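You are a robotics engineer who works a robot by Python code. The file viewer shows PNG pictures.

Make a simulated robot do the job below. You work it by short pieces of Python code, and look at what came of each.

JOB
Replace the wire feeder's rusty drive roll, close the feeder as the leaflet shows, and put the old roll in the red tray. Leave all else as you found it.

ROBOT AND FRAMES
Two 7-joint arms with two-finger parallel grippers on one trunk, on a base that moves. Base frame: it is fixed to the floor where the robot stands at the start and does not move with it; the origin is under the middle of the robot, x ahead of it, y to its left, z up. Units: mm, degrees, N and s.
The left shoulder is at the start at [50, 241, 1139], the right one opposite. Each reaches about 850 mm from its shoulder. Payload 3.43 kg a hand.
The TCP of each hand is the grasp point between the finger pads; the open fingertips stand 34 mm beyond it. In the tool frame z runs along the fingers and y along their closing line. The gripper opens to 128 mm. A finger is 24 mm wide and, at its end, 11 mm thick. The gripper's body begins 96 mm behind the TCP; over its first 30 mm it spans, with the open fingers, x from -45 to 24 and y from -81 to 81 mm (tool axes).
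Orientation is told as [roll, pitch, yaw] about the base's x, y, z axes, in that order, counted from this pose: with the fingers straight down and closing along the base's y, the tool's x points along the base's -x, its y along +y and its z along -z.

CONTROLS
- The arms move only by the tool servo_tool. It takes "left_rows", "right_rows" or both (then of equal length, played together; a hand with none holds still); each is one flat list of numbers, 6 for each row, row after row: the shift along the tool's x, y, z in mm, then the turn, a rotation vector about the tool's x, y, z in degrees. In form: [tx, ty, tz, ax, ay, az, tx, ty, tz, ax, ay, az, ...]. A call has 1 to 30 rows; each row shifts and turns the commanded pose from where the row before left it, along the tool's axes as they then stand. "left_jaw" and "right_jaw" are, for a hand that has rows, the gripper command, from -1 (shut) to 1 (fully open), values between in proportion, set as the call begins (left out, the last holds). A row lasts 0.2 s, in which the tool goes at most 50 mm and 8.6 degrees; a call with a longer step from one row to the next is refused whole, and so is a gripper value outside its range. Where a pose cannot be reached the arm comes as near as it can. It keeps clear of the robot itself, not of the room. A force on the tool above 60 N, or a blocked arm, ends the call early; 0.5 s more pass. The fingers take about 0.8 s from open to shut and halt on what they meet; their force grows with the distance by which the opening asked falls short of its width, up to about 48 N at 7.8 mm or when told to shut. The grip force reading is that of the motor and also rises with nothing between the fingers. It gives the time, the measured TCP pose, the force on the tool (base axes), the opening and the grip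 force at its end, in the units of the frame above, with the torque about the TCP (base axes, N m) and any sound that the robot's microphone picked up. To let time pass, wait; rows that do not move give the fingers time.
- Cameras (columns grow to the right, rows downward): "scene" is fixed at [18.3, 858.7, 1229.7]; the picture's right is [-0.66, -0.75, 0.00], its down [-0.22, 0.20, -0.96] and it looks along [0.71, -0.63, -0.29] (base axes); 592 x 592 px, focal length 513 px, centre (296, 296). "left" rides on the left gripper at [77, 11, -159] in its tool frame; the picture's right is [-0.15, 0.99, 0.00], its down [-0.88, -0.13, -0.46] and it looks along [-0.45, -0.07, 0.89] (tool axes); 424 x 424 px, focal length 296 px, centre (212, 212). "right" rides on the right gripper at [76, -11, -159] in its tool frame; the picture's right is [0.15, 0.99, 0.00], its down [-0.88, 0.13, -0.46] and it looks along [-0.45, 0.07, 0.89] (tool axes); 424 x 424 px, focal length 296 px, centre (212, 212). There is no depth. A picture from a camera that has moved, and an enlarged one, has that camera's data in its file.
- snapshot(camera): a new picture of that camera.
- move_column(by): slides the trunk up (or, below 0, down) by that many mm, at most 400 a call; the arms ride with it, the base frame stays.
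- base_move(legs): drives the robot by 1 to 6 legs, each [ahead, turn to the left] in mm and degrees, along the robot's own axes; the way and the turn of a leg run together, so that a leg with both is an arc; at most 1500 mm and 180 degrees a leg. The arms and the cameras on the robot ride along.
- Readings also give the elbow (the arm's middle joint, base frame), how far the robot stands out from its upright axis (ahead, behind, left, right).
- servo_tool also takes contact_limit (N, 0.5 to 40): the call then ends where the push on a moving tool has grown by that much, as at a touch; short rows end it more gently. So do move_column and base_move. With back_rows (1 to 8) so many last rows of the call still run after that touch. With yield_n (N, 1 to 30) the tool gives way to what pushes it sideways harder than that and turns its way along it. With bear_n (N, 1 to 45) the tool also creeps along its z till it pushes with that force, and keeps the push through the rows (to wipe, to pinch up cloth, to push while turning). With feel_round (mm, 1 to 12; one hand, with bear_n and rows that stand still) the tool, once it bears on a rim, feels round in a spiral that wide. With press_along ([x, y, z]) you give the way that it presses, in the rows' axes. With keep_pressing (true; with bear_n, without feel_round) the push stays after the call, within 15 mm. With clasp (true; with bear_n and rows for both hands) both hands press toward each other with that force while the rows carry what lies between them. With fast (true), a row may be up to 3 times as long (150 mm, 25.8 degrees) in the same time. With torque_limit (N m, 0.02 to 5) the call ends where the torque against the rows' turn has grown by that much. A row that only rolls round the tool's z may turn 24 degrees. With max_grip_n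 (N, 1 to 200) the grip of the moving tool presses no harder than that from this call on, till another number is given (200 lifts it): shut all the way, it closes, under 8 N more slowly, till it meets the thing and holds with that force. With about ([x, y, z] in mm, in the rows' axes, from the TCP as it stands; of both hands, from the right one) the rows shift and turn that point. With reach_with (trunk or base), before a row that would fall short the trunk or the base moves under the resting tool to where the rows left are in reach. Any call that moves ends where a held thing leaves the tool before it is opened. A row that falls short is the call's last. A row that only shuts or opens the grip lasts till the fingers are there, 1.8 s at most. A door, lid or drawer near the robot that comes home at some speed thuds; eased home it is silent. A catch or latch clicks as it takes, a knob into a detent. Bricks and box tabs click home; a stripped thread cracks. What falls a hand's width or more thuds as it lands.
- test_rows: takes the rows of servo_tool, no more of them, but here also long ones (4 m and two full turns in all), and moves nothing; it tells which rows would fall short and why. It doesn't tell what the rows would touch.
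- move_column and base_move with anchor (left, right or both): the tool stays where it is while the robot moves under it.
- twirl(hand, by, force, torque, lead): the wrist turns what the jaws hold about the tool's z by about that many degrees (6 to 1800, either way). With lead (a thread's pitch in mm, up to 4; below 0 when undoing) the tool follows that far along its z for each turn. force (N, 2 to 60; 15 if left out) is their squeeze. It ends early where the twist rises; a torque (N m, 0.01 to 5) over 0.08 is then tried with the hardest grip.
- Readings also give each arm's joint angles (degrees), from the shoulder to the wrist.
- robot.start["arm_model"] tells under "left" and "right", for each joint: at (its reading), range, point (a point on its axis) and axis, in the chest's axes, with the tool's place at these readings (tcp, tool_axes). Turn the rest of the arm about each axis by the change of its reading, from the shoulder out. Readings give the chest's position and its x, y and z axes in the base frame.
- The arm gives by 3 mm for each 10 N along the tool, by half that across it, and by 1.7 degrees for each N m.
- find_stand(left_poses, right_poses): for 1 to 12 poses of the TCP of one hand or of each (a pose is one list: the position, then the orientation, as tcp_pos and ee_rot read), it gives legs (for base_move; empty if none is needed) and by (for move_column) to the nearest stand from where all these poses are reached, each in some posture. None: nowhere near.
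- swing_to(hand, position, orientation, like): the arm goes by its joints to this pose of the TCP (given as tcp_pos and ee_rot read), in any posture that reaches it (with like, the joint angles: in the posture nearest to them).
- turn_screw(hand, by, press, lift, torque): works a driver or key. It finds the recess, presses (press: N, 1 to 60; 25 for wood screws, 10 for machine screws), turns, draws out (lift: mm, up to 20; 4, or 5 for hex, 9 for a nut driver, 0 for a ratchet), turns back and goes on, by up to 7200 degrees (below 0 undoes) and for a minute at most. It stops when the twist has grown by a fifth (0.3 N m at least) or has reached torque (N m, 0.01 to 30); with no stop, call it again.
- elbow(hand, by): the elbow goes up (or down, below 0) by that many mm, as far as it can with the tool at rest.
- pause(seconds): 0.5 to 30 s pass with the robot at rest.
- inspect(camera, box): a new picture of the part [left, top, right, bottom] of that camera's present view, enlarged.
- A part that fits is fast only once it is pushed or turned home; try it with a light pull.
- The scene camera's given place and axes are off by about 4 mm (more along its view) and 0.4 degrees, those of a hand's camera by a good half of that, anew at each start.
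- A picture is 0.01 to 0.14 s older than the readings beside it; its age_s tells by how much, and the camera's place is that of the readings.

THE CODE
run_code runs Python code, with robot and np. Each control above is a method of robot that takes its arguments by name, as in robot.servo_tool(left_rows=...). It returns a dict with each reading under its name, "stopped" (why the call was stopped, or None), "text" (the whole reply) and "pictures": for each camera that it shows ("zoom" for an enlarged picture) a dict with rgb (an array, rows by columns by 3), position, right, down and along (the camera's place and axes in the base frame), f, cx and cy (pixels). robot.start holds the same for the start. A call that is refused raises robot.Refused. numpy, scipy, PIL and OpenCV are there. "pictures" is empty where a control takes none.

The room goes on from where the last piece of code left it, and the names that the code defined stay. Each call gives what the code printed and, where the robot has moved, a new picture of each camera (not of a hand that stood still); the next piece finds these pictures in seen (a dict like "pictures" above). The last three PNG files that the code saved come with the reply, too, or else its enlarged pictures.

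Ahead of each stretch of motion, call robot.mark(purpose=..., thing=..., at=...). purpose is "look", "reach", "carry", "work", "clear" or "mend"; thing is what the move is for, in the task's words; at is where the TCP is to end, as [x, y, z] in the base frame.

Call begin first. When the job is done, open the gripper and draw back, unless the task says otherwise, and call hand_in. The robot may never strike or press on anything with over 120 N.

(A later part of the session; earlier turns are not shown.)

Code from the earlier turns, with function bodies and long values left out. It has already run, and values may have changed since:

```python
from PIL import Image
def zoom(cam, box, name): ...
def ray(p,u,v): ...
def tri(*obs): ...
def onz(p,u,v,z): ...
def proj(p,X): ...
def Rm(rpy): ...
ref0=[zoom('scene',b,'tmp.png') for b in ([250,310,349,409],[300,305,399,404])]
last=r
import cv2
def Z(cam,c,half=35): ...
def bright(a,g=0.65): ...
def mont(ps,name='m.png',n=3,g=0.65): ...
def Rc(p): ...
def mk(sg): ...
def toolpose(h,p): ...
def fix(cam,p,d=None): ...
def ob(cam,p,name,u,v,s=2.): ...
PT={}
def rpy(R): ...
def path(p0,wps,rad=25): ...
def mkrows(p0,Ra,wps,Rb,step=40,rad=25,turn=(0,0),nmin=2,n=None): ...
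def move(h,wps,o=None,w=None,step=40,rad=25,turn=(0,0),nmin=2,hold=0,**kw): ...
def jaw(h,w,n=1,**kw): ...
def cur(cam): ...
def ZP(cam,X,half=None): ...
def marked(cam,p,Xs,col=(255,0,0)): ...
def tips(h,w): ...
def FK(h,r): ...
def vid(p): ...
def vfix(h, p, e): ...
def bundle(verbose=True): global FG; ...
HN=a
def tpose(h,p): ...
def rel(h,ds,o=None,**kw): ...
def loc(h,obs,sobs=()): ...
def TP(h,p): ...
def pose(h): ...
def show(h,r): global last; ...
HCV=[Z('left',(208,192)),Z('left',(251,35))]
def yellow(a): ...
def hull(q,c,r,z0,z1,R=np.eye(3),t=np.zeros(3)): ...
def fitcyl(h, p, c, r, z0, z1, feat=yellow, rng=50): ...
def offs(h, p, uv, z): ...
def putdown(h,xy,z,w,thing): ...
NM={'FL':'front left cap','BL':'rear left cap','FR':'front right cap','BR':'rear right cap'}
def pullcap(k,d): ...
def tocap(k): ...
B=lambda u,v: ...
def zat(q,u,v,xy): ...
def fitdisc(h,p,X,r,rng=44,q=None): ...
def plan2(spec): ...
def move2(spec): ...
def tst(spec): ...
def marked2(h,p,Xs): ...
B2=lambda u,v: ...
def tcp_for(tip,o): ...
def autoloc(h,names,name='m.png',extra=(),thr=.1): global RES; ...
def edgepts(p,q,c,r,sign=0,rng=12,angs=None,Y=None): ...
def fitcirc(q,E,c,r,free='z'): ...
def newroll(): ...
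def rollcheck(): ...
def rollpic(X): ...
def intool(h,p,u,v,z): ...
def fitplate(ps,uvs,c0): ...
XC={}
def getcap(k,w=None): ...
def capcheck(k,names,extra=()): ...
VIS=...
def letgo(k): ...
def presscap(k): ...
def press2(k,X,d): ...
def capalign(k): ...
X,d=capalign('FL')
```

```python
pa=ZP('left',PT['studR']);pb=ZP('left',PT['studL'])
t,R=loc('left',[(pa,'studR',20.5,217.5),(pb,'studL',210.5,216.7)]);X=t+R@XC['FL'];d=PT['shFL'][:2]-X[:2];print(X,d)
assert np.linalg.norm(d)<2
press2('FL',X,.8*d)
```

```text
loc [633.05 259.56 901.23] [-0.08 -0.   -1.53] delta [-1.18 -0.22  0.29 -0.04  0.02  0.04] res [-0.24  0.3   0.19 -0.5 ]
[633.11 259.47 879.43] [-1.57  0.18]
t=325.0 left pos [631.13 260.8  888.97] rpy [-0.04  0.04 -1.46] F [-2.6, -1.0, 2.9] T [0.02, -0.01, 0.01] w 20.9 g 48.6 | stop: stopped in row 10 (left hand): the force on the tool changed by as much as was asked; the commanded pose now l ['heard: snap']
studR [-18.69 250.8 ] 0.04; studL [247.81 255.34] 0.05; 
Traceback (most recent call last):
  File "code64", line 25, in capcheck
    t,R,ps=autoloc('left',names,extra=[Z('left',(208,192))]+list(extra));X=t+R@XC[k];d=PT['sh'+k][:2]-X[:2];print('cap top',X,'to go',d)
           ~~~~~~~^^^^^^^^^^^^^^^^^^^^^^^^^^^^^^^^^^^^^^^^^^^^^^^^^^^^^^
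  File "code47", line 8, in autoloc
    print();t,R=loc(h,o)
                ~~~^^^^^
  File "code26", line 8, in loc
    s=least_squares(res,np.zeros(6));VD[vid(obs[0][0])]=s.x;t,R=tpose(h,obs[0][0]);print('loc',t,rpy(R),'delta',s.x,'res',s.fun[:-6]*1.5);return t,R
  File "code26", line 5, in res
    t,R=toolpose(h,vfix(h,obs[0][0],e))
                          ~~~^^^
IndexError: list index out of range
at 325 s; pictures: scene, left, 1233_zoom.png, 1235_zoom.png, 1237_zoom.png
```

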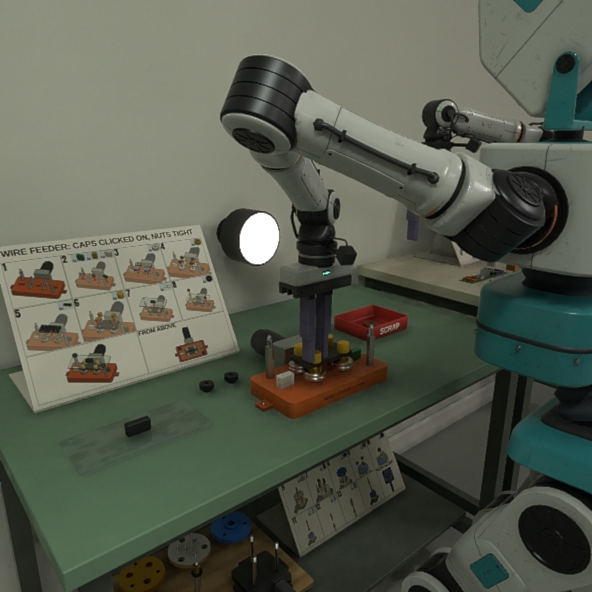

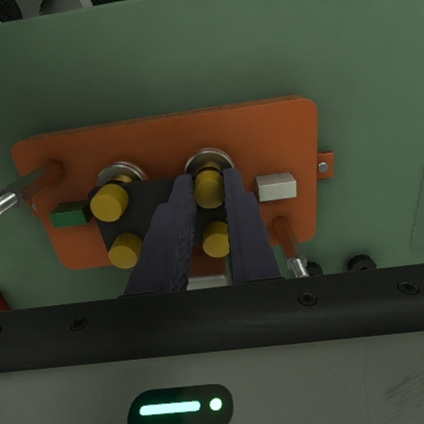

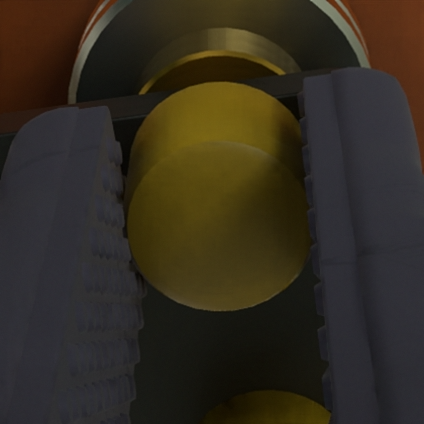

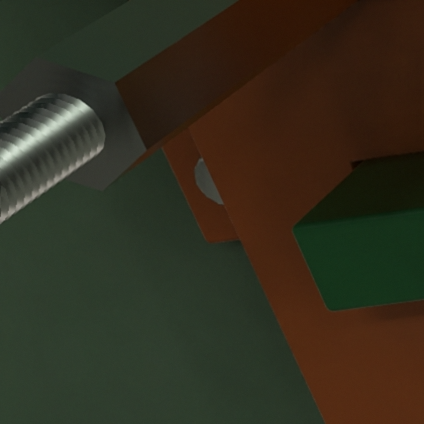

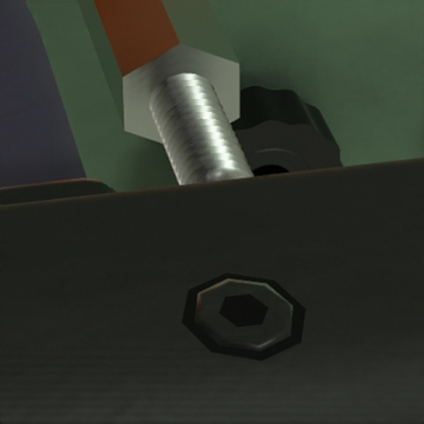

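```python
rel('left',[0,0,2.3],nmin=2,hold=2,contact_limit=9)
fz_=last.get('left_mean force',last['left_ft_force'])[2]
assert fz_<-1 and 'pop' not in last['text']
letgo('FL')
robot.mark(purpose='reach',thing='cover handle',at=[719.7,564,822])
t,R=pose('left')
move('left',[[t[0],t[1],950],[665,400,950],[719.7,564,905],[719.7,564,852]],[0,0,88.3],w=32,step=42,rad=35,turn=(25,5))
V26=[ZP('left',[719.7,564,805]),ZP('left',[719.7-42.5,564-90.7,785])]
chk=[robot.inspect(camera='scene',box=b)['pictures']['zoom'] for b in ([250,310,349,409],[300,305,399,404])]
mont([marked('left',p,[[719.7,564,805]]) for p in V26]);mont(chk+ref0,'m2.png',n=2)
```

```text
t=325.9 left pos [631.15 260.81 889.05] rpy [-0.1   0.03 -1.49] F [-0.17, -2.65, -4.89] T [-0.02, -0.05, -0.02] w 20.9 g 48.3 | stop:  []
t=327.1 left pos [631.14 260.69 888.98] rpy [-0.03 -0.   -1.5 ] F [-0.22, 0.0, -0.3] T [-0.01, -0.01, 0.02] w 37.9 g 0.2 | stop:  []
t=330.8 left pos [720.12 563.25 851.55] rpy [ 0.22  0.12 88.34] F [-0.6, 0.1, 0.6] T [0.01, -0.03, -0.02] w 31.7 g 0.2 | stop:  []
at 331 s; pictures: scene, left, m.png, m2.png
```

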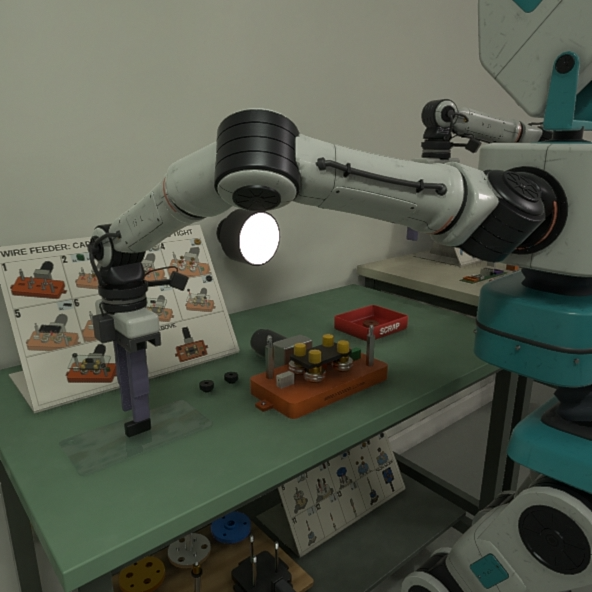

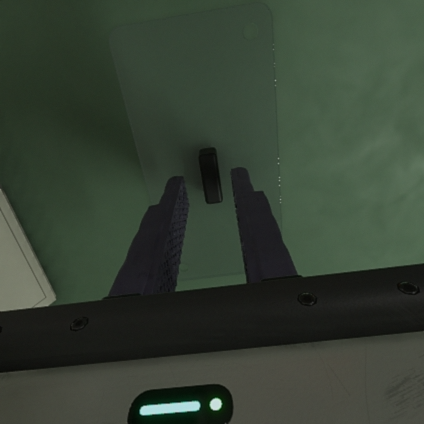

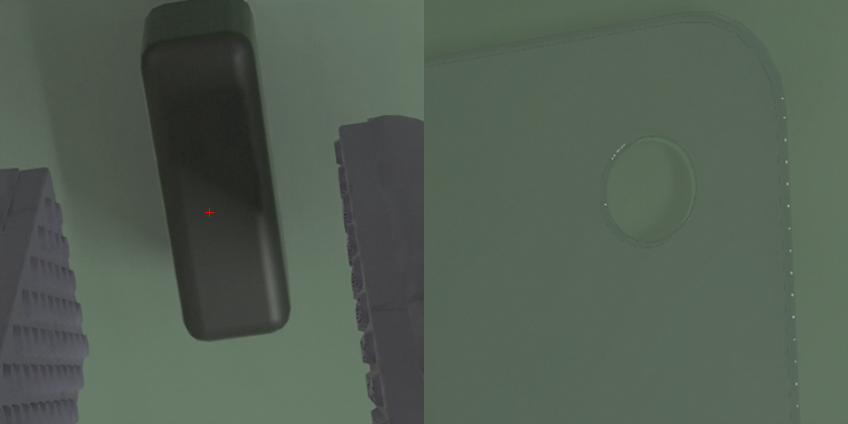

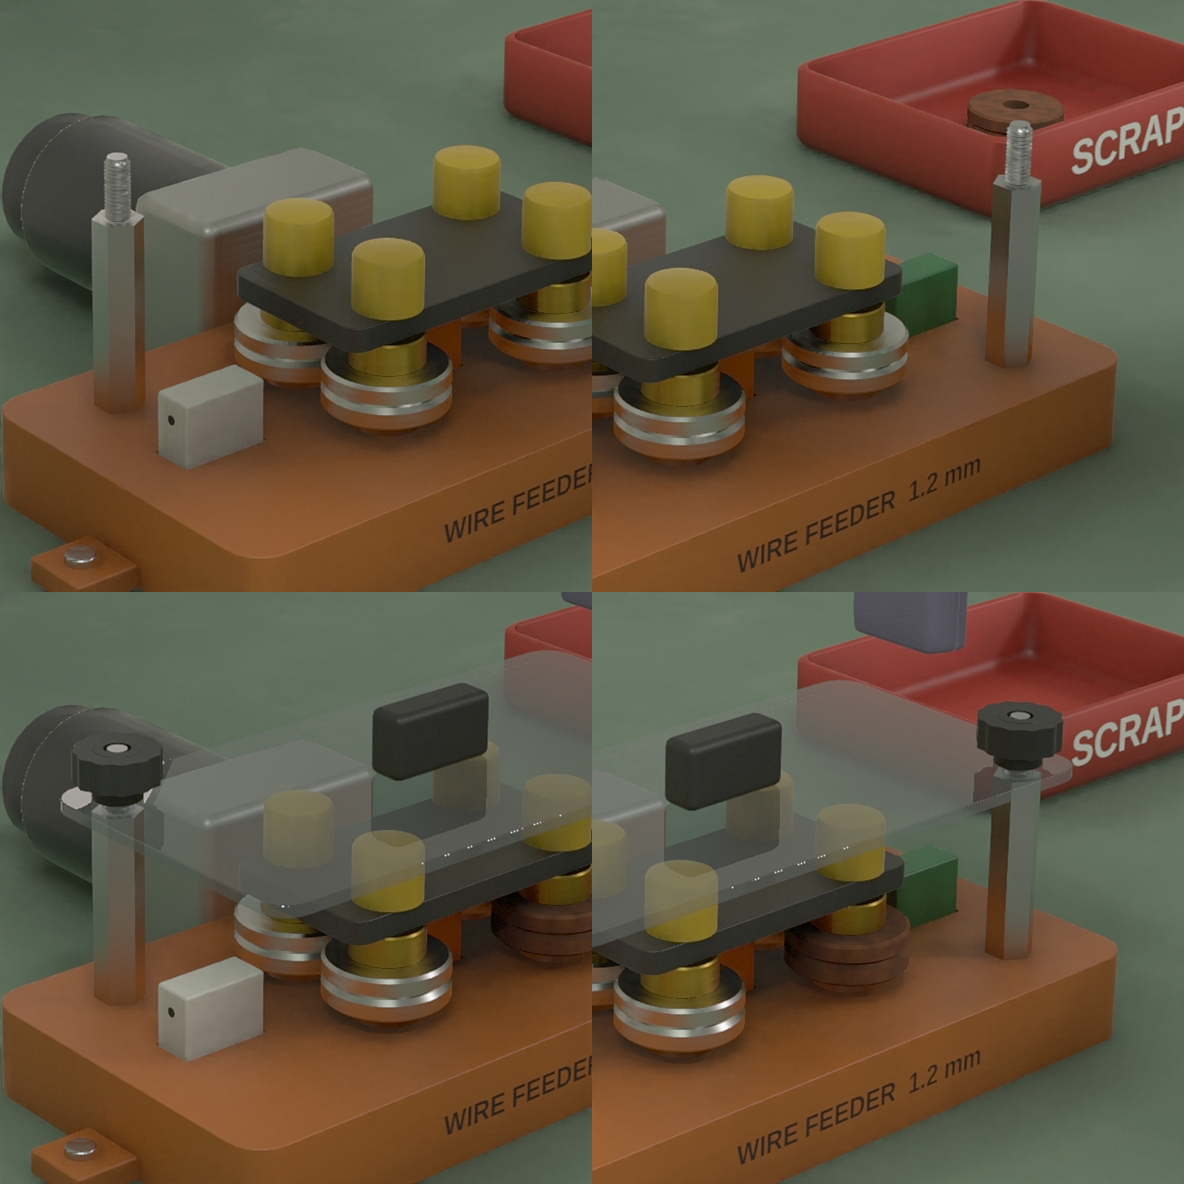

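```python
d=np.mean([offs('left',V26[0],uv,803.5) for uv in[(142,75),(184,321),(252,52),(290,306)]],axis=0);print(d)
print('hole',offs('left',V26[1],(226.5,191),784.5)-d)
assert np.linalg.norm(d[:2])<4
rel('left',[[d[0],d[1],-12],[d[0],d[1],d[2]+18.5]],step=15,rad=6)
jaw('left',0,max_grip_n=35)
HCV2=[Z('left',(208,192)),Z('left',(251,35))]
OCV=rpy(pose('left')[1])
def stretch(p):
    a=p['rgb'].astype(float);lo,hi=np.percentile(a,[.5,99.5]);return np.clip((a-lo)/(hi-lo)*255,0,255).astype(np.uint8)
mont([HCV[0],stretch(HCV[1]),HCV2[0],stretch(HCV2[1])],n=2)
```

```text
[ -1.21  -0.6  -48.05]
hole [-42.53 -90.38 -19.  ]
t=331.6 left pos [719.65 564.07 824.53] rpy [ 0.08  0.07 88.29] F [0.0, -0.1, 0.2] T [-0.01, 0.0, 0.03] w 31.7 g 0.0 | stop:  []
t=332.8 left pos [719.34 562.77 824.66] rpy [ 0.04  0.11 88.26] F [-0.04, 0.22, 0.09] T [0.03, -0.01, 0.01] w 13.4 g 31.0 | stop:  []
at 333 s; pictures: scene, left, m.png
```

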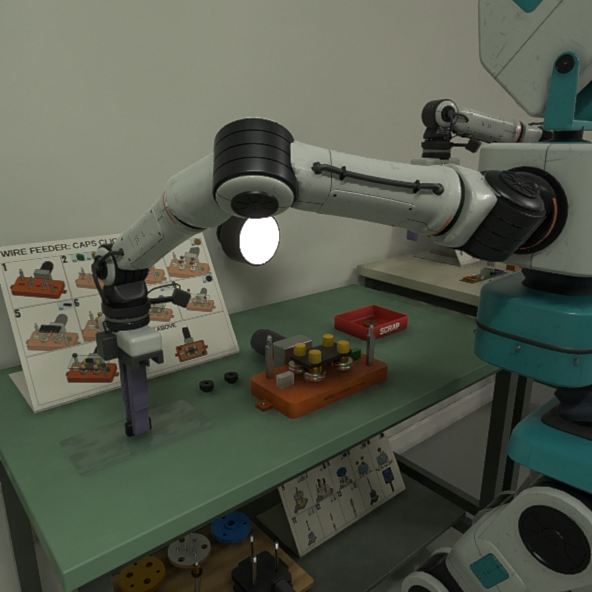

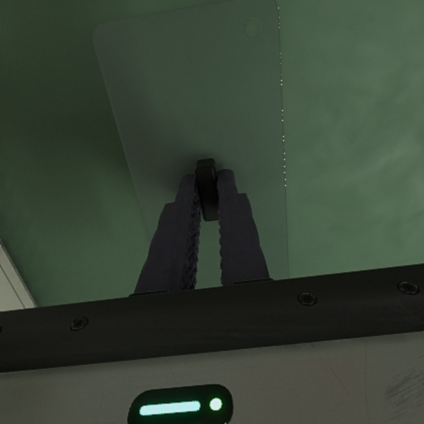

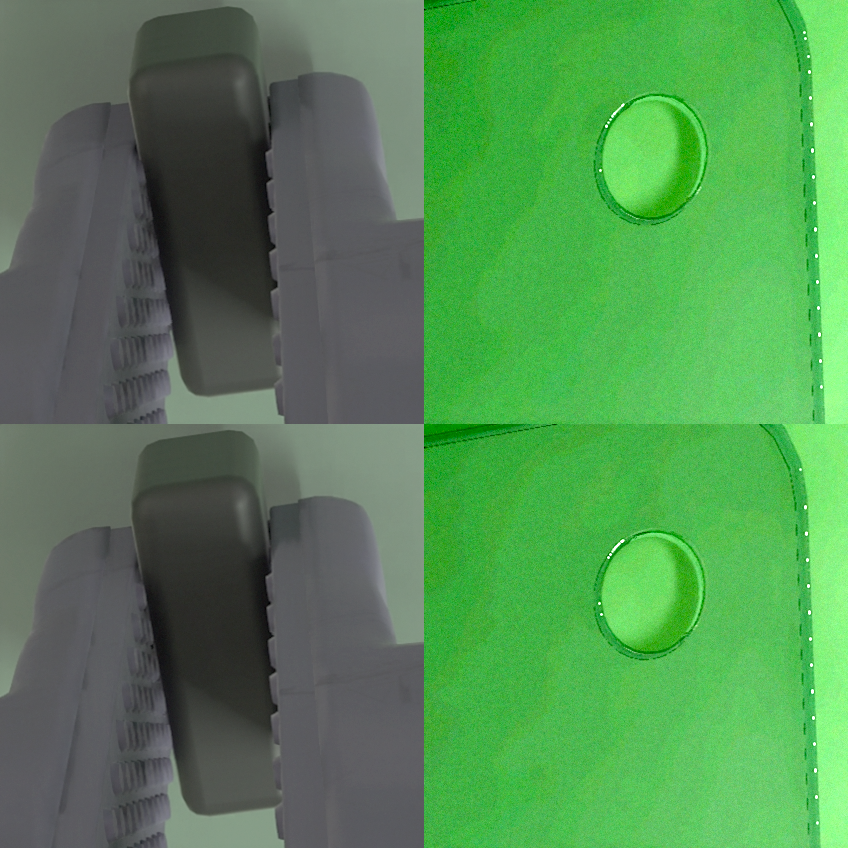

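```python
XH=intool('left',HCV2[1],228,169,39.8);print(XH,OCV)
OCV[2]=88.5
hv=np.r_[PT['studR'][:2],908]-Rm(OCV)@XH;print(hv)
robot.mark(purpose='carry',thing='cover',at=[651.3,223.2,916.5])
t,R=pose('left')
move('left',[[t[0],t[1],970],[hv[0],hv[1],972],hv],OCV,rad=30)
t,R,V27=autoloc('left',['studR'],extra=[ZP('left',PT['capFR']),ZP('left',PT['capBR'])],thr=-1);X=t+R@XH;print('hole',X,'to go',PT['studR'][:2]-X[:2])
XH2=XH+Rm(OCV).T@np.r_[(PT['studL']-PT['studR'])[:2],0]
def coverpic(t,R):
    ims=[]
    for n,x in(('studL',XH2),('studR',XH)):
        p=ZP('scene',PT[n]);q=fix('scene',p);X=t+R@x
        big=cv2.resize(bright(p['rgb'][215:365,221:371],.6),None,fx=4,fy=4,interpolation=cv2.INTER_CUBIC)
        for Y,col in((X,(255,0,0)),(np.r_[PT[n][:2],X[2]],(0,0,255))):
            u,v=proj(q,Y);cv2.drawMarker(big,(int((u-221)*4),int((v-215)*4)),col,cv2.MARKER_CROSS,11,1)
        ims.append(big)
    Image.fromarray(np.hstack(ims)).save('m2.png')
coverpic(t,R)
```

```text
[91.95 39.53 39.8 ] [ 0.04  0.11 88.26]
[650.83 223.51 947.59]
t=336.7 left pos [650.04 223.48 944.27] rpy [ 0.08  0.09 88.22] F [-0.4, 0.1, -0.6] T [0.03, 0.01, 0.0] w 13.4 g 31.5 | stop:  []
studR [228.14 185.6 ] 0.08; 
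loc [649.89 223.2  945.02] [ 0.07  0.08 88.16] delta [ 1.45 -0.29 -0.15 -0.   -0.01  0.02] res [-0.23 -0.02]
hole [607.38 132.51 905.4 ] to go [1.49 0.04]
at 337 s; pictures: scene, left, m.png, m2.png
```

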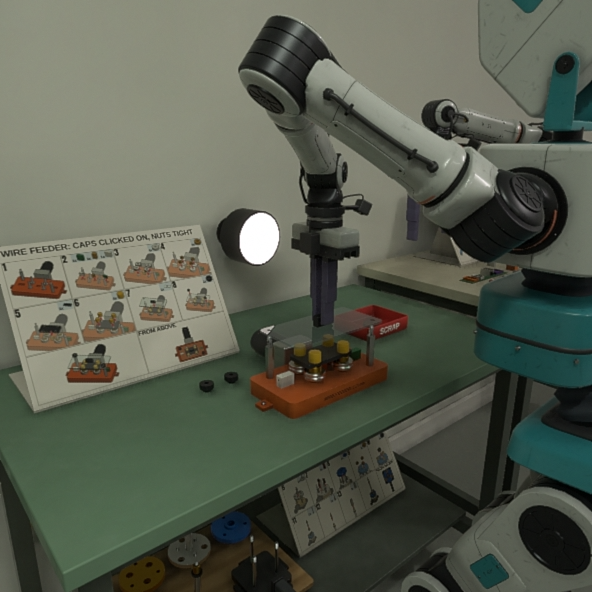

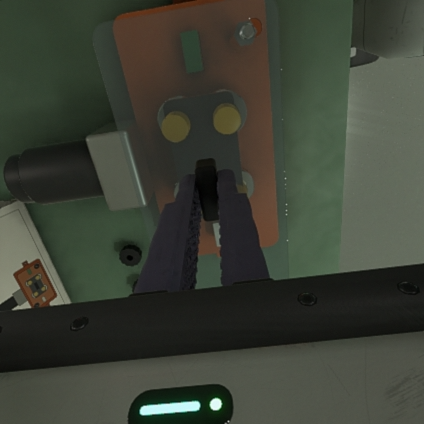

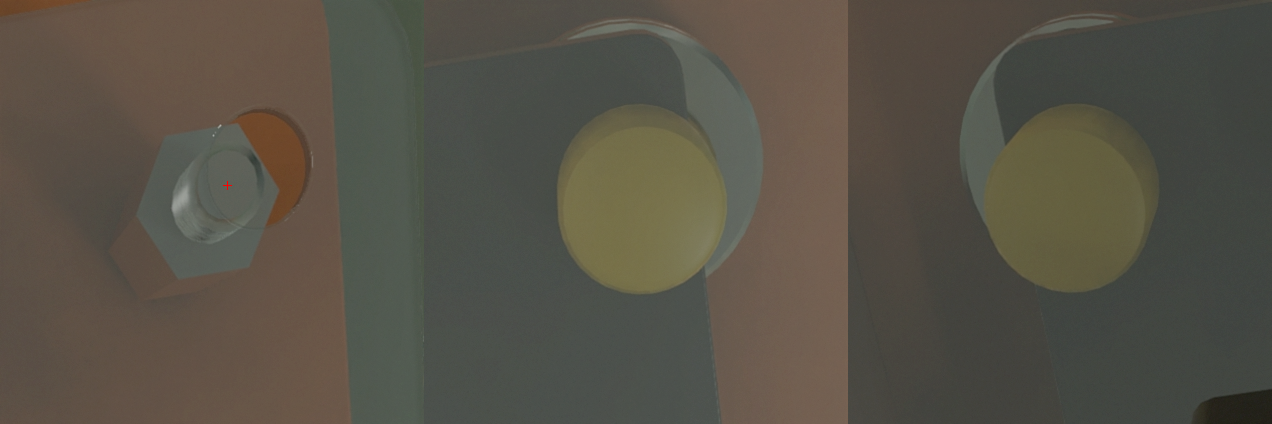

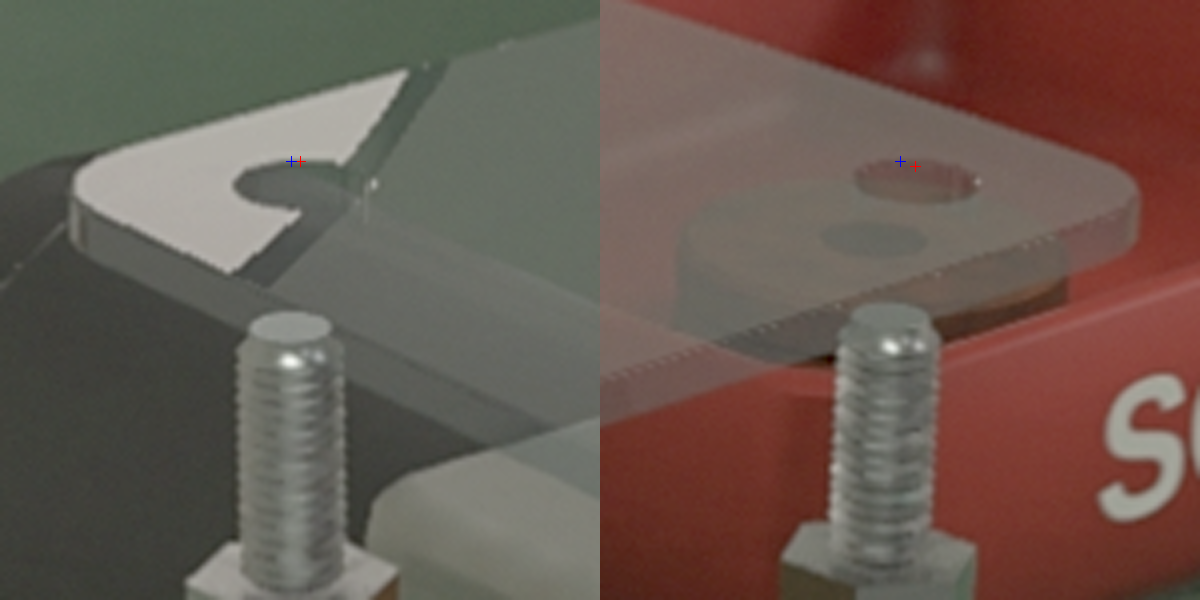

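```python
rel('left',[1.1,0,-5],step=4)
t,R,V28=autoloc('left',['studR'],thr=-1);X=t+R@XH;d=PT['studR'][:2]-X[:2];d2=PT['studL'][:2]-(t+R@XH2)[:2];print('hole',X,'to go',d,d2)
coverpic(t,R)
assert max(np.linalg.norm(d),np.linalg.norm(d2))<1.6
d=(d+d2)/2
rel('left',[[d[0],d[1],-2],[d[0],d[1],-26]],step=4,rad=1.5,contact_limit=4)
mont([ZP('scene',PT['studL']),ZP('scene',PT['studR']),Z('left',(251,35))])
```

```text
t=337.5 left pos [651.41 223.95 940.98] rpy [ 0.    0.12 88.29] F [0.3, 0.5, -1.6] T [0.02, 0.02, 0.0] w 13.4 g 31.2 | stop:  []
studR [217.44 180.43] 0.12; 
loc [651.29 223.24 941.63] [ 0.03  0.16 88.27] delta [ 0.48 -0.16 -0.05 -0.   -0.    0.01] res [-0.08 -0.01]
hole [608.98 132.41 902.11] to go [-0.11  0.14] [-0.82  0.48]
t=339.9 left pos [651.46 224.56 916.59] rpy [ 0.01  0.05 88.25] F [-0.5, 0.7, 0.4] T [0.02, 0.0, 0.04] w 13.4 g 31.2 | stop: stopped in row 9 (left hand): the force on the tool changed by as much as was asked; the commanded pose now li []
at 340 s; pictures: scene, left, m2.png, m.png
```

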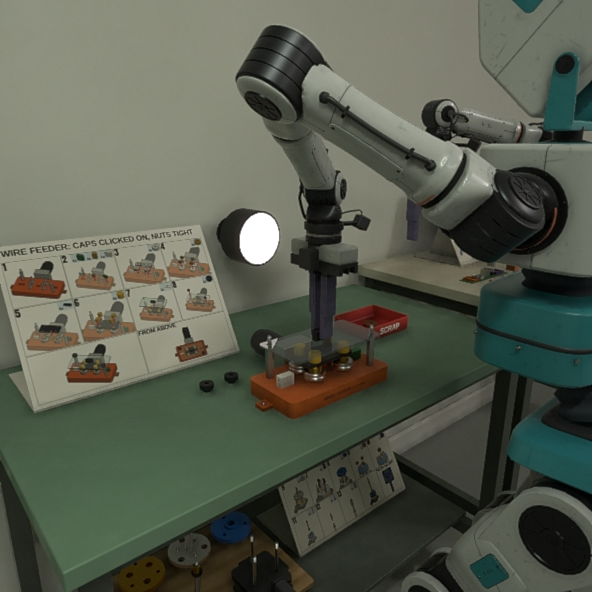

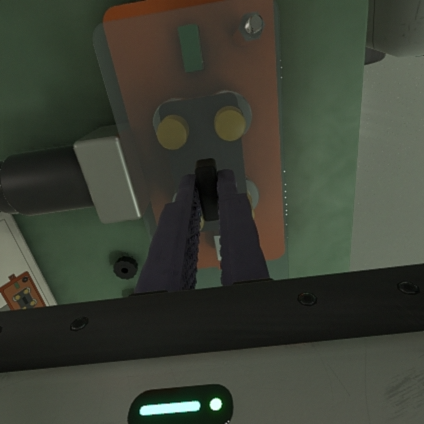

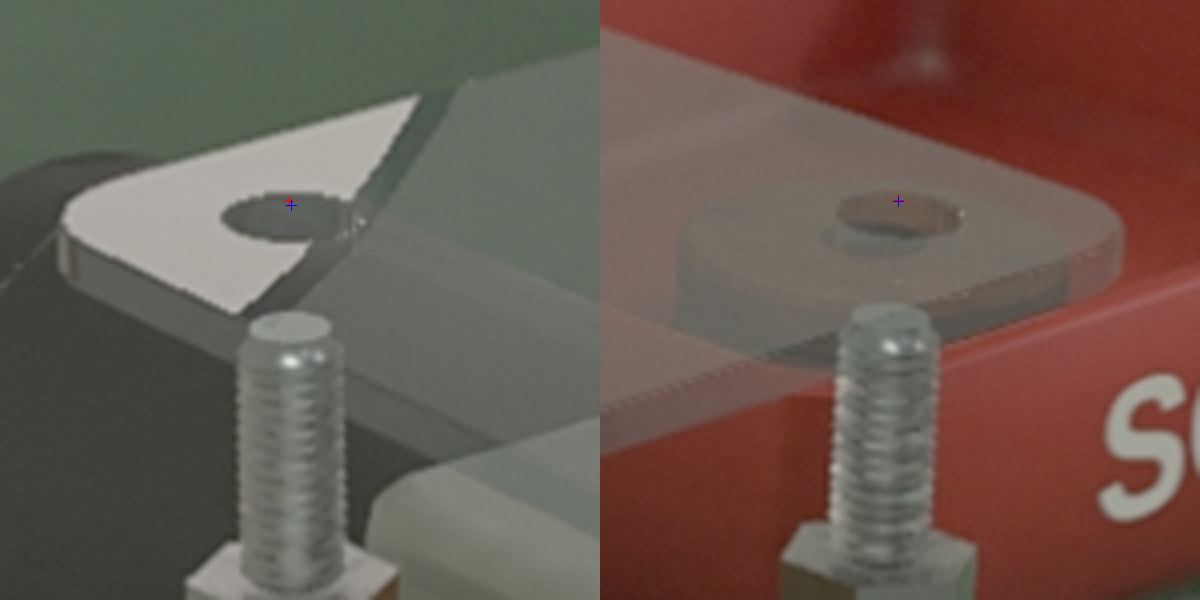

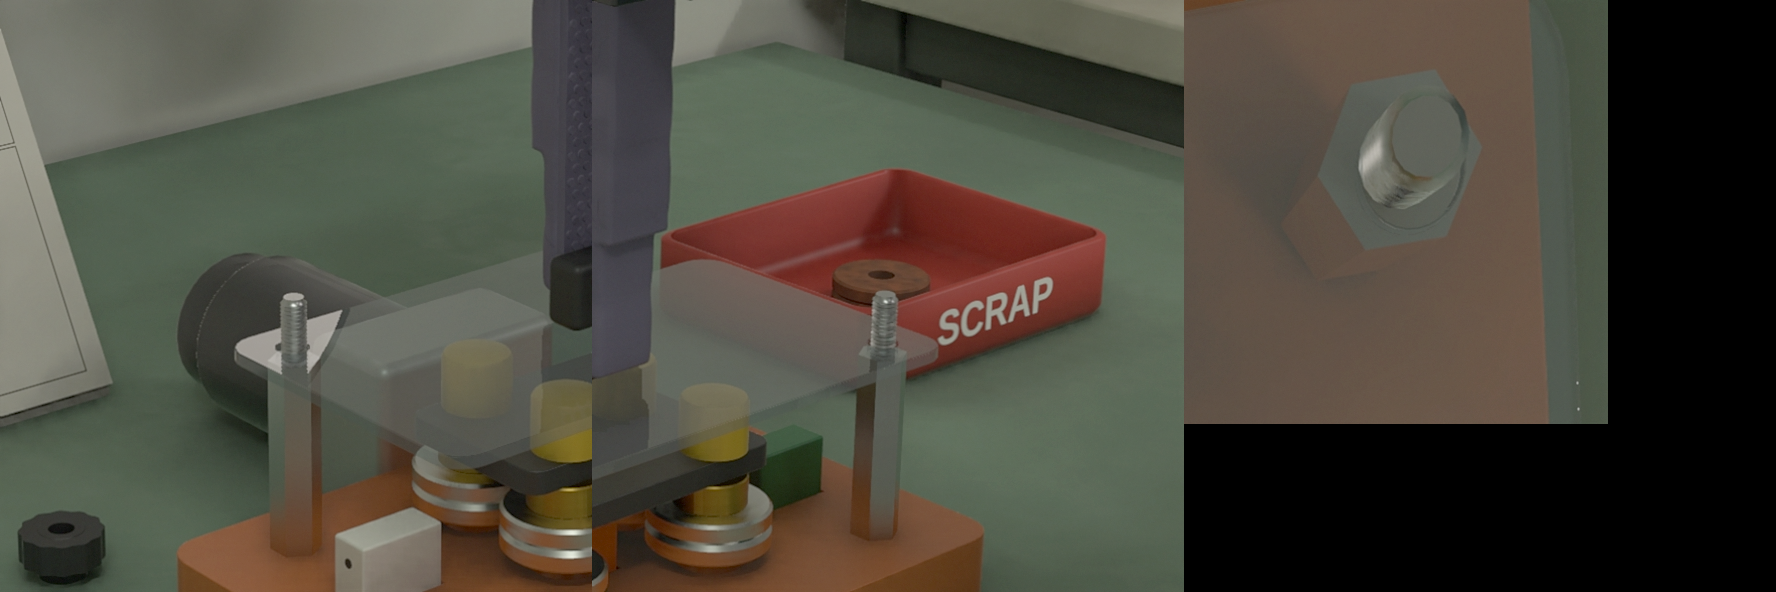

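```python
robot.mark(purpose='clear',thing='cover',at=[651.3,223.2,916.5])
jaw('left',42)
N2=[775.3,400.9];N1=[774.9,345.1]
robot.mark(purpose='reach',thing='front cover nut',at=N2+[821])
t,R=pose('left')
move('left',[[t[0],t[1],962],N2+[955],N2+[840]],[0,0,65],rad=25,turn=(22,5))
def fitnut(p,c):
    q=fix('left',p);uv,s=fitdisc('left',p,np.array(c,float),4.3);c=onz(q,*uv,c[2])
    E=edgepts(p,q,c,4.3,rng=5);x,m=fitcirc(q,E,c,4.3,'r');uv=proj(q,[x[0],x[1],c[2]]);print('nut',uv,s,x,m)
    a=p['rgb'].copy();cv2.drawMarker(a,(int(uv[0]),int(uv[1])),(255,0,0),cv2.MARKER_CROSS,9,1)
    for u,v in E[::3]: cv2.circle(a,(int(u),int(v)),0,(0,255,0),-1)
    return uv,a
p=ZP('left',N2+[796.5]);uv,a=fitnut(p,N2+[796.5]);d=offs('left',p,uv,796.5);print(d)
ps=ZP('scene',N2+[800]);t,R=pose('left')
mont([a,marked('scene',ps,tips('left',43)+[t+d])],g=.5)
```

```text
t=340.7 left pos [651.46 224.59 916.59] rpy [ 0.01  0.08 88.25] F [-0.09, 0.22, 0.25] T [0.03, -0.05, 0.01] w 42.2 g 0.0 | stop:  []
t=343.6 left pos [773.5  401.09 840.18] rpy [ 0.4  -0.01 65.03] F [0.3, -0.3, -0.1] T [0.01, -0.04, -0.01] w 42.2 g 0.0 | stop:  []
nut [204.54 214.35] 0.11971170979461887 [775.92 400.46   4.31] 0.01070559598670151
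[  2.75  -0.39 -43.68]
at 344 s; pictures: scene, left, m.png
```

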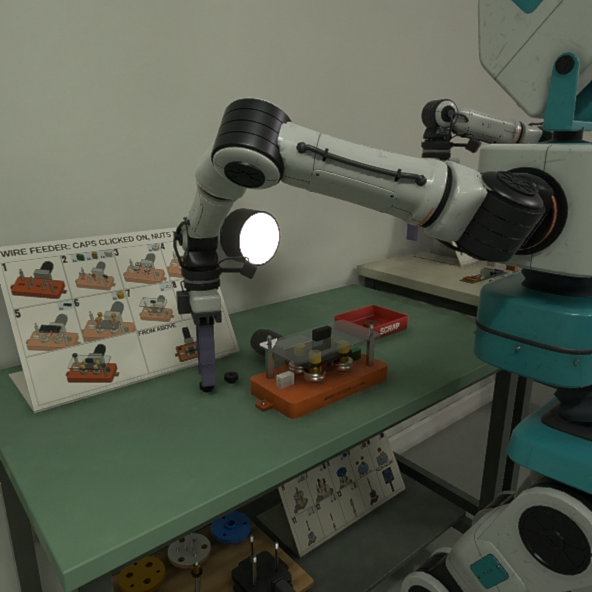

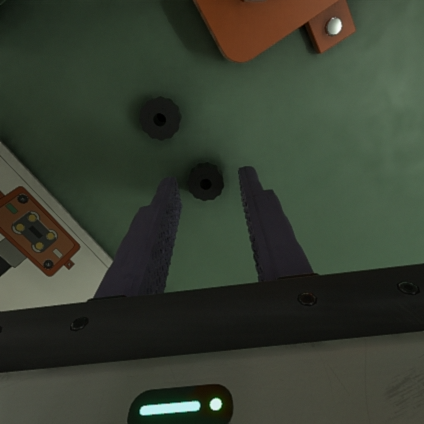

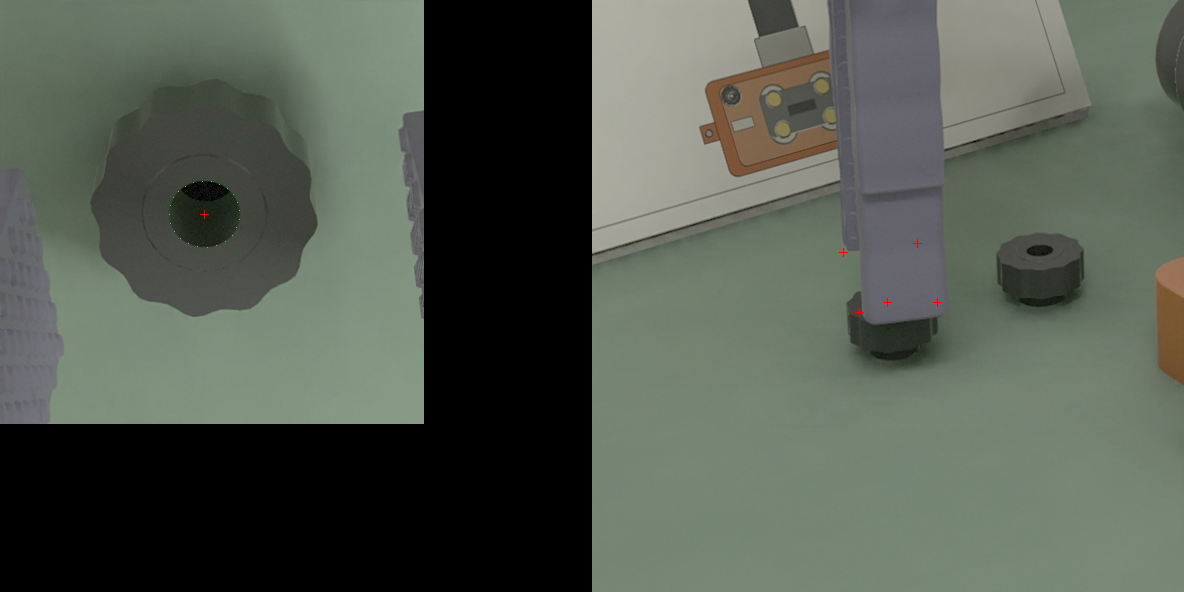

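```python
def gripnut(d):
    rel('left',[[.85*d[0],.85*d[1],-7],[.85*d[0],.85*d[1],d[2]+24]],step=10,rad=4)
    jaw('left',0,max_grip_n=25)
    assert 24.5<last['left_width']<28.5
    p=Z('left',(208,192));t,R=toolpose('left',p);q=fix('left',p);c=t+R@[0,0,24];uv,a=fitnut(p,c)
    c=onz(q,*uv,c[2]);E=edgepts(p,q,c,4.3,rng=4);x,m=fitcirc(q,E,c,4.3);tb,Rb=pose('left')
    print('depth by size',R.T@(x-t),'by pose',tb[2]-796.5)
    return uv,a,rpy(Rb),tb[2]-796.5
uvN,a,ON_,zN=gripnut(d)
XN=intool('left',HN,0,0,24);pN=Z('left',(208,192));XN=intool('left',pN,*uvN,(zN+24)/2);print(XN)
ON_[2]=60
hv=np.r_[PT['studR'][:2],920]-Rm(ON_)@XN
robot.mark(purpose='carry',thing='front cover nut',at=[608.9,132.6,922])
t,R=pose('left')
move('left',[[t[0],t[1],965],[hv[0],hv[1],968],hv],ON_,rad=25)
V29=[Z('left',(208,185)),ZP('left',PT['screwR']),ZP('left',PT['capFR']),ZP('left',PT['capBR'])];V29s=ZP('scene',PT['studR']+[0,0,10])
t,R=pose('left')
mont([marked('left',p,[PT['studR'],PT['screwR'],PT['capFR'],PT['capBR'],np.r_[PT['studR'][:2],873]]) for p in V29],n=2,g=.5)
mont([marked('scene',V29s,[t+R@XN,t+R@XN-[0,0,15.5]]+tips('left',27))],'m2.png',g=.5)
```

```text
t=344.5 left pos [775.69 400.35 820.59] rpy [ 0.31  0.04 65.07] F [0.8, 0.2, 0.0] T [-0.01, -0.02, -0.02] w 42.2 g 0.1 | stop:  []
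t=345.7 left pos [775.56 400.55 820.34] rpy [ 0.35  0.   65.05] F [0.49, -0.04, -0.03] T [0.0, 0.05, 0.0] w 26.4 g 24.0 | stop:  []
nut [220.57 225.24] 0.1378181747898136 [774.99 400.93   4.32] 0.015342166113680555
depth by size [-0.24  0.04 23.29] by pose 23.838089989969376
[-0.51 -0.   23.92]
t=349.5 left pos [608.81 129.96 945.48] rpy [-0.06  0.05 60.08] F [0.8, 0.0, -0.1] T [0.02, 0.03, 0.01] w 26.4 g 23.5 | stop:  []
at 350 s; pictures: scene, left, m.png, m2.png
```

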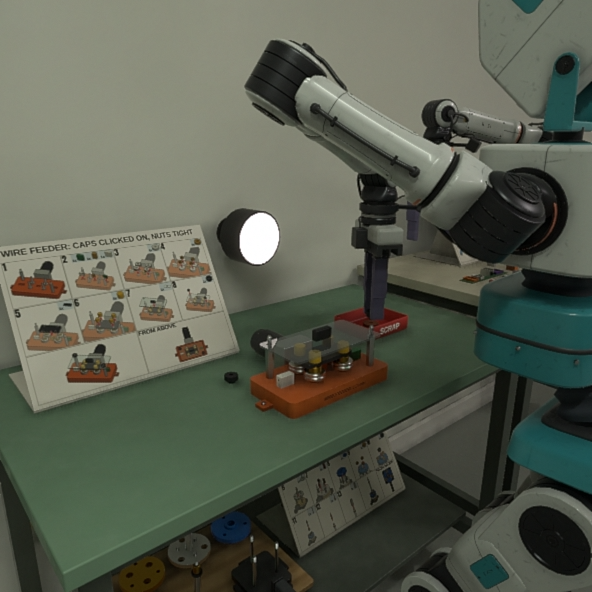

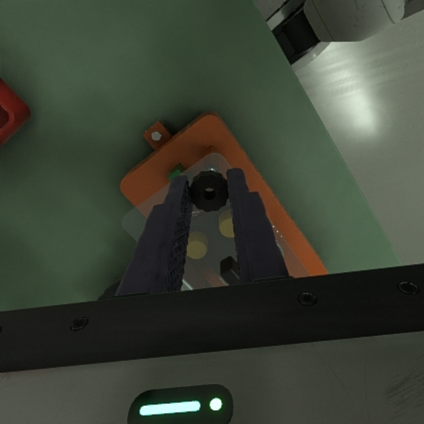

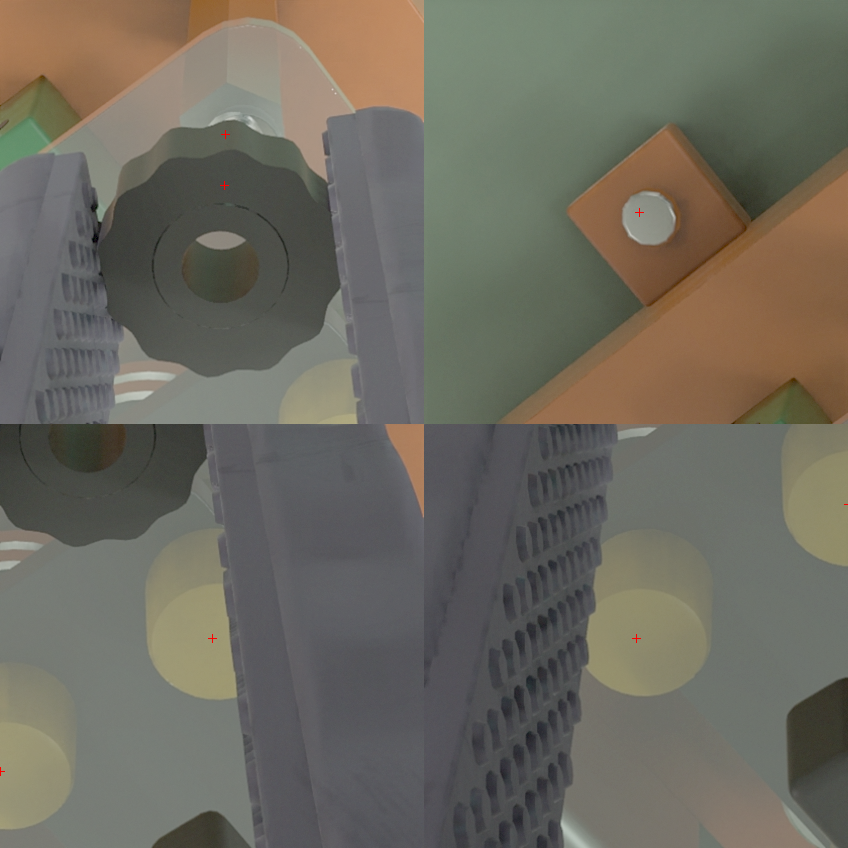

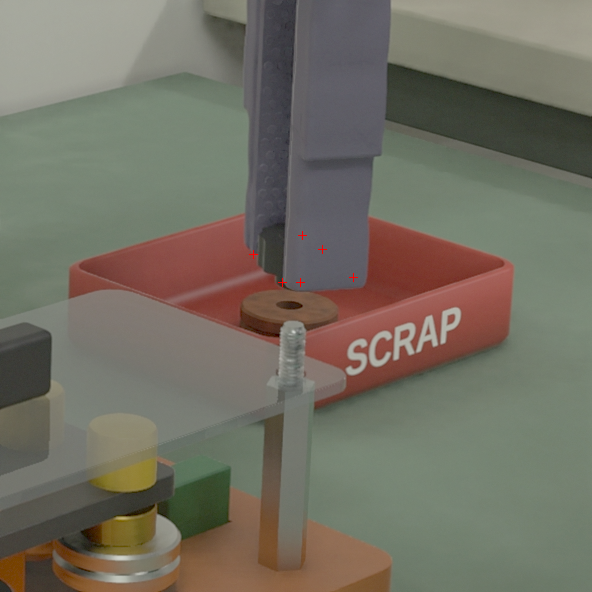

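```python
def nutpic(n,X,name='m2.png'):
    p=ZP('scene',PT[n]+[0,0,10]);q=fix('scene',p)
    big=cv2.resize(bright(p['rgb'][200:400,215:375],.45),None,fx=5,fy=5,interpolation=cv2.INTER_CUBIC)
    for r_,z in((13.8,0),(13.8,10.5),(7.4,15.3)):
        for a in np.linspace(0,2*np.pi,40):
            u,v=proj(q,X+[r_*np.cos(a),r_*np.sin(a),-z]);cv2.circle(big,(int((u-215)*5),int((v-200)*5)),1,(255,0,0),-1)
    return big
t,R=loc('left',[(V29[1],'screwR',225,217.5),(V29[3],'capBR',219,219)],[(V29s,(-1,1),285,285,26.4)])
X=t+R@XN;print(X,PT['studR']-X,'post top px',proj(TP('left',V29[0]),np.r_[PT['studR'][:2],873]))
q=fix('scene',ref0[1]);ref=cv2.resize(bright(ref0[1]['rgb'][50:250,350:510],.45),None,fx=5,fy=5,interpolation=cv2.INTER_CUBIC)
for r_,z in((13.8,0),(13.8,10.5),(7.4,15.3)):
    for a in np.linspace(0,2*np.pi,40):
        u,v=proj(q,PT['studR']+[r_*np.cos(a),r_*np.sin(a),-z]);cv2.circle(ref,(int((u-350)*5),int((v-50)*5)),1,(255,0,0),-1)
Image.fromarray(np.hstack([nutpic('studR',X),ref])).save('m2.png')
```

```text
loc [608.26 129.68 945.29] [-0.13  0.03 60.14] delta [ 0.47 -1.21 -0.51 -0.07 -0.07  0.05] res [-2.03 -0.56  1.26  0.87 -0.5  -1.6 ]
[608.56 130.08 921.37] [  0.31   2.47 -28.82] post top px [234.44 140.12]
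at 350 s; pictures: m2.png
```

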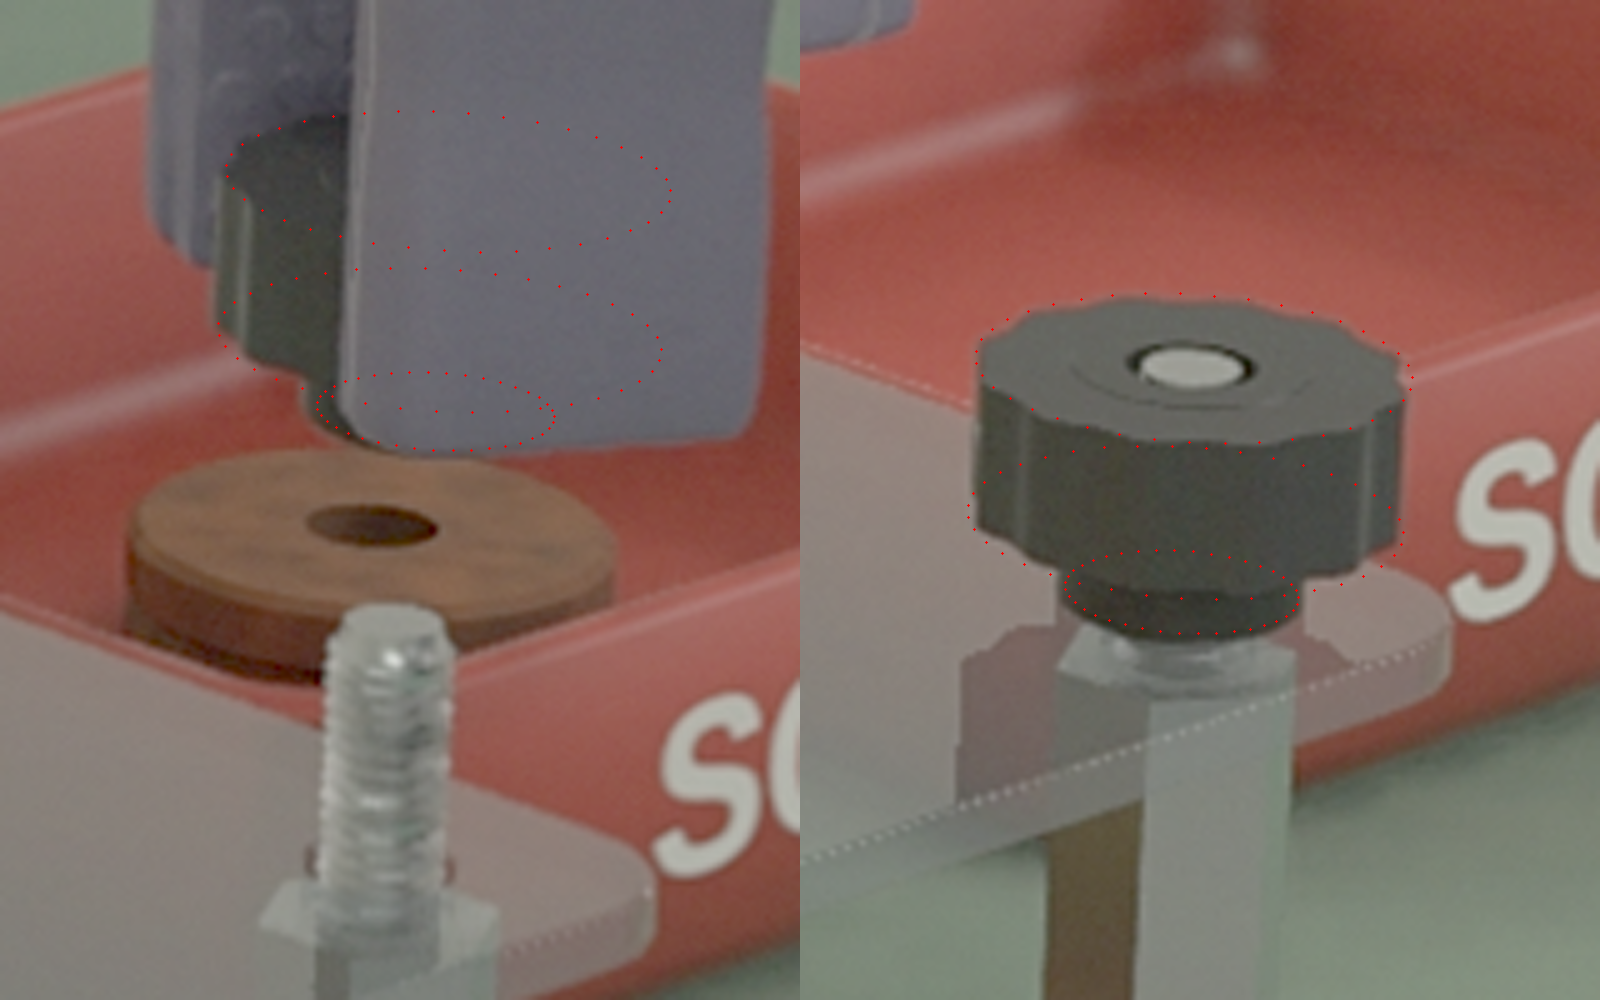

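```python
rel('left',[0.25,1.9,-10.3],step=6)
V30=[Z('left',(208,185)),ZP('left',PT['screwR']),ZP('left',PT['capBR'])]
mont([marked('left',p,[PT['studR'],PT['screwR'],PT['capBR'],np.r_[PT['studR'][:2],873]]) for p in V30],g=.5)
Image.fromarray(nutpic('studR',np.r_[PT['studR'][:2],911])).save('m2.png')
```

```text
t=350.3 left pos [610.04 131.78 933.67] rpy [-0.1   0.12 60.07] F [-0.1, 0.1, -0.5] T [-0.02, 0.0, 0.01] w 26.4 g 23.8 | stop:  []
at 350 s; pictures: scene, left, m.png, m2.png
```

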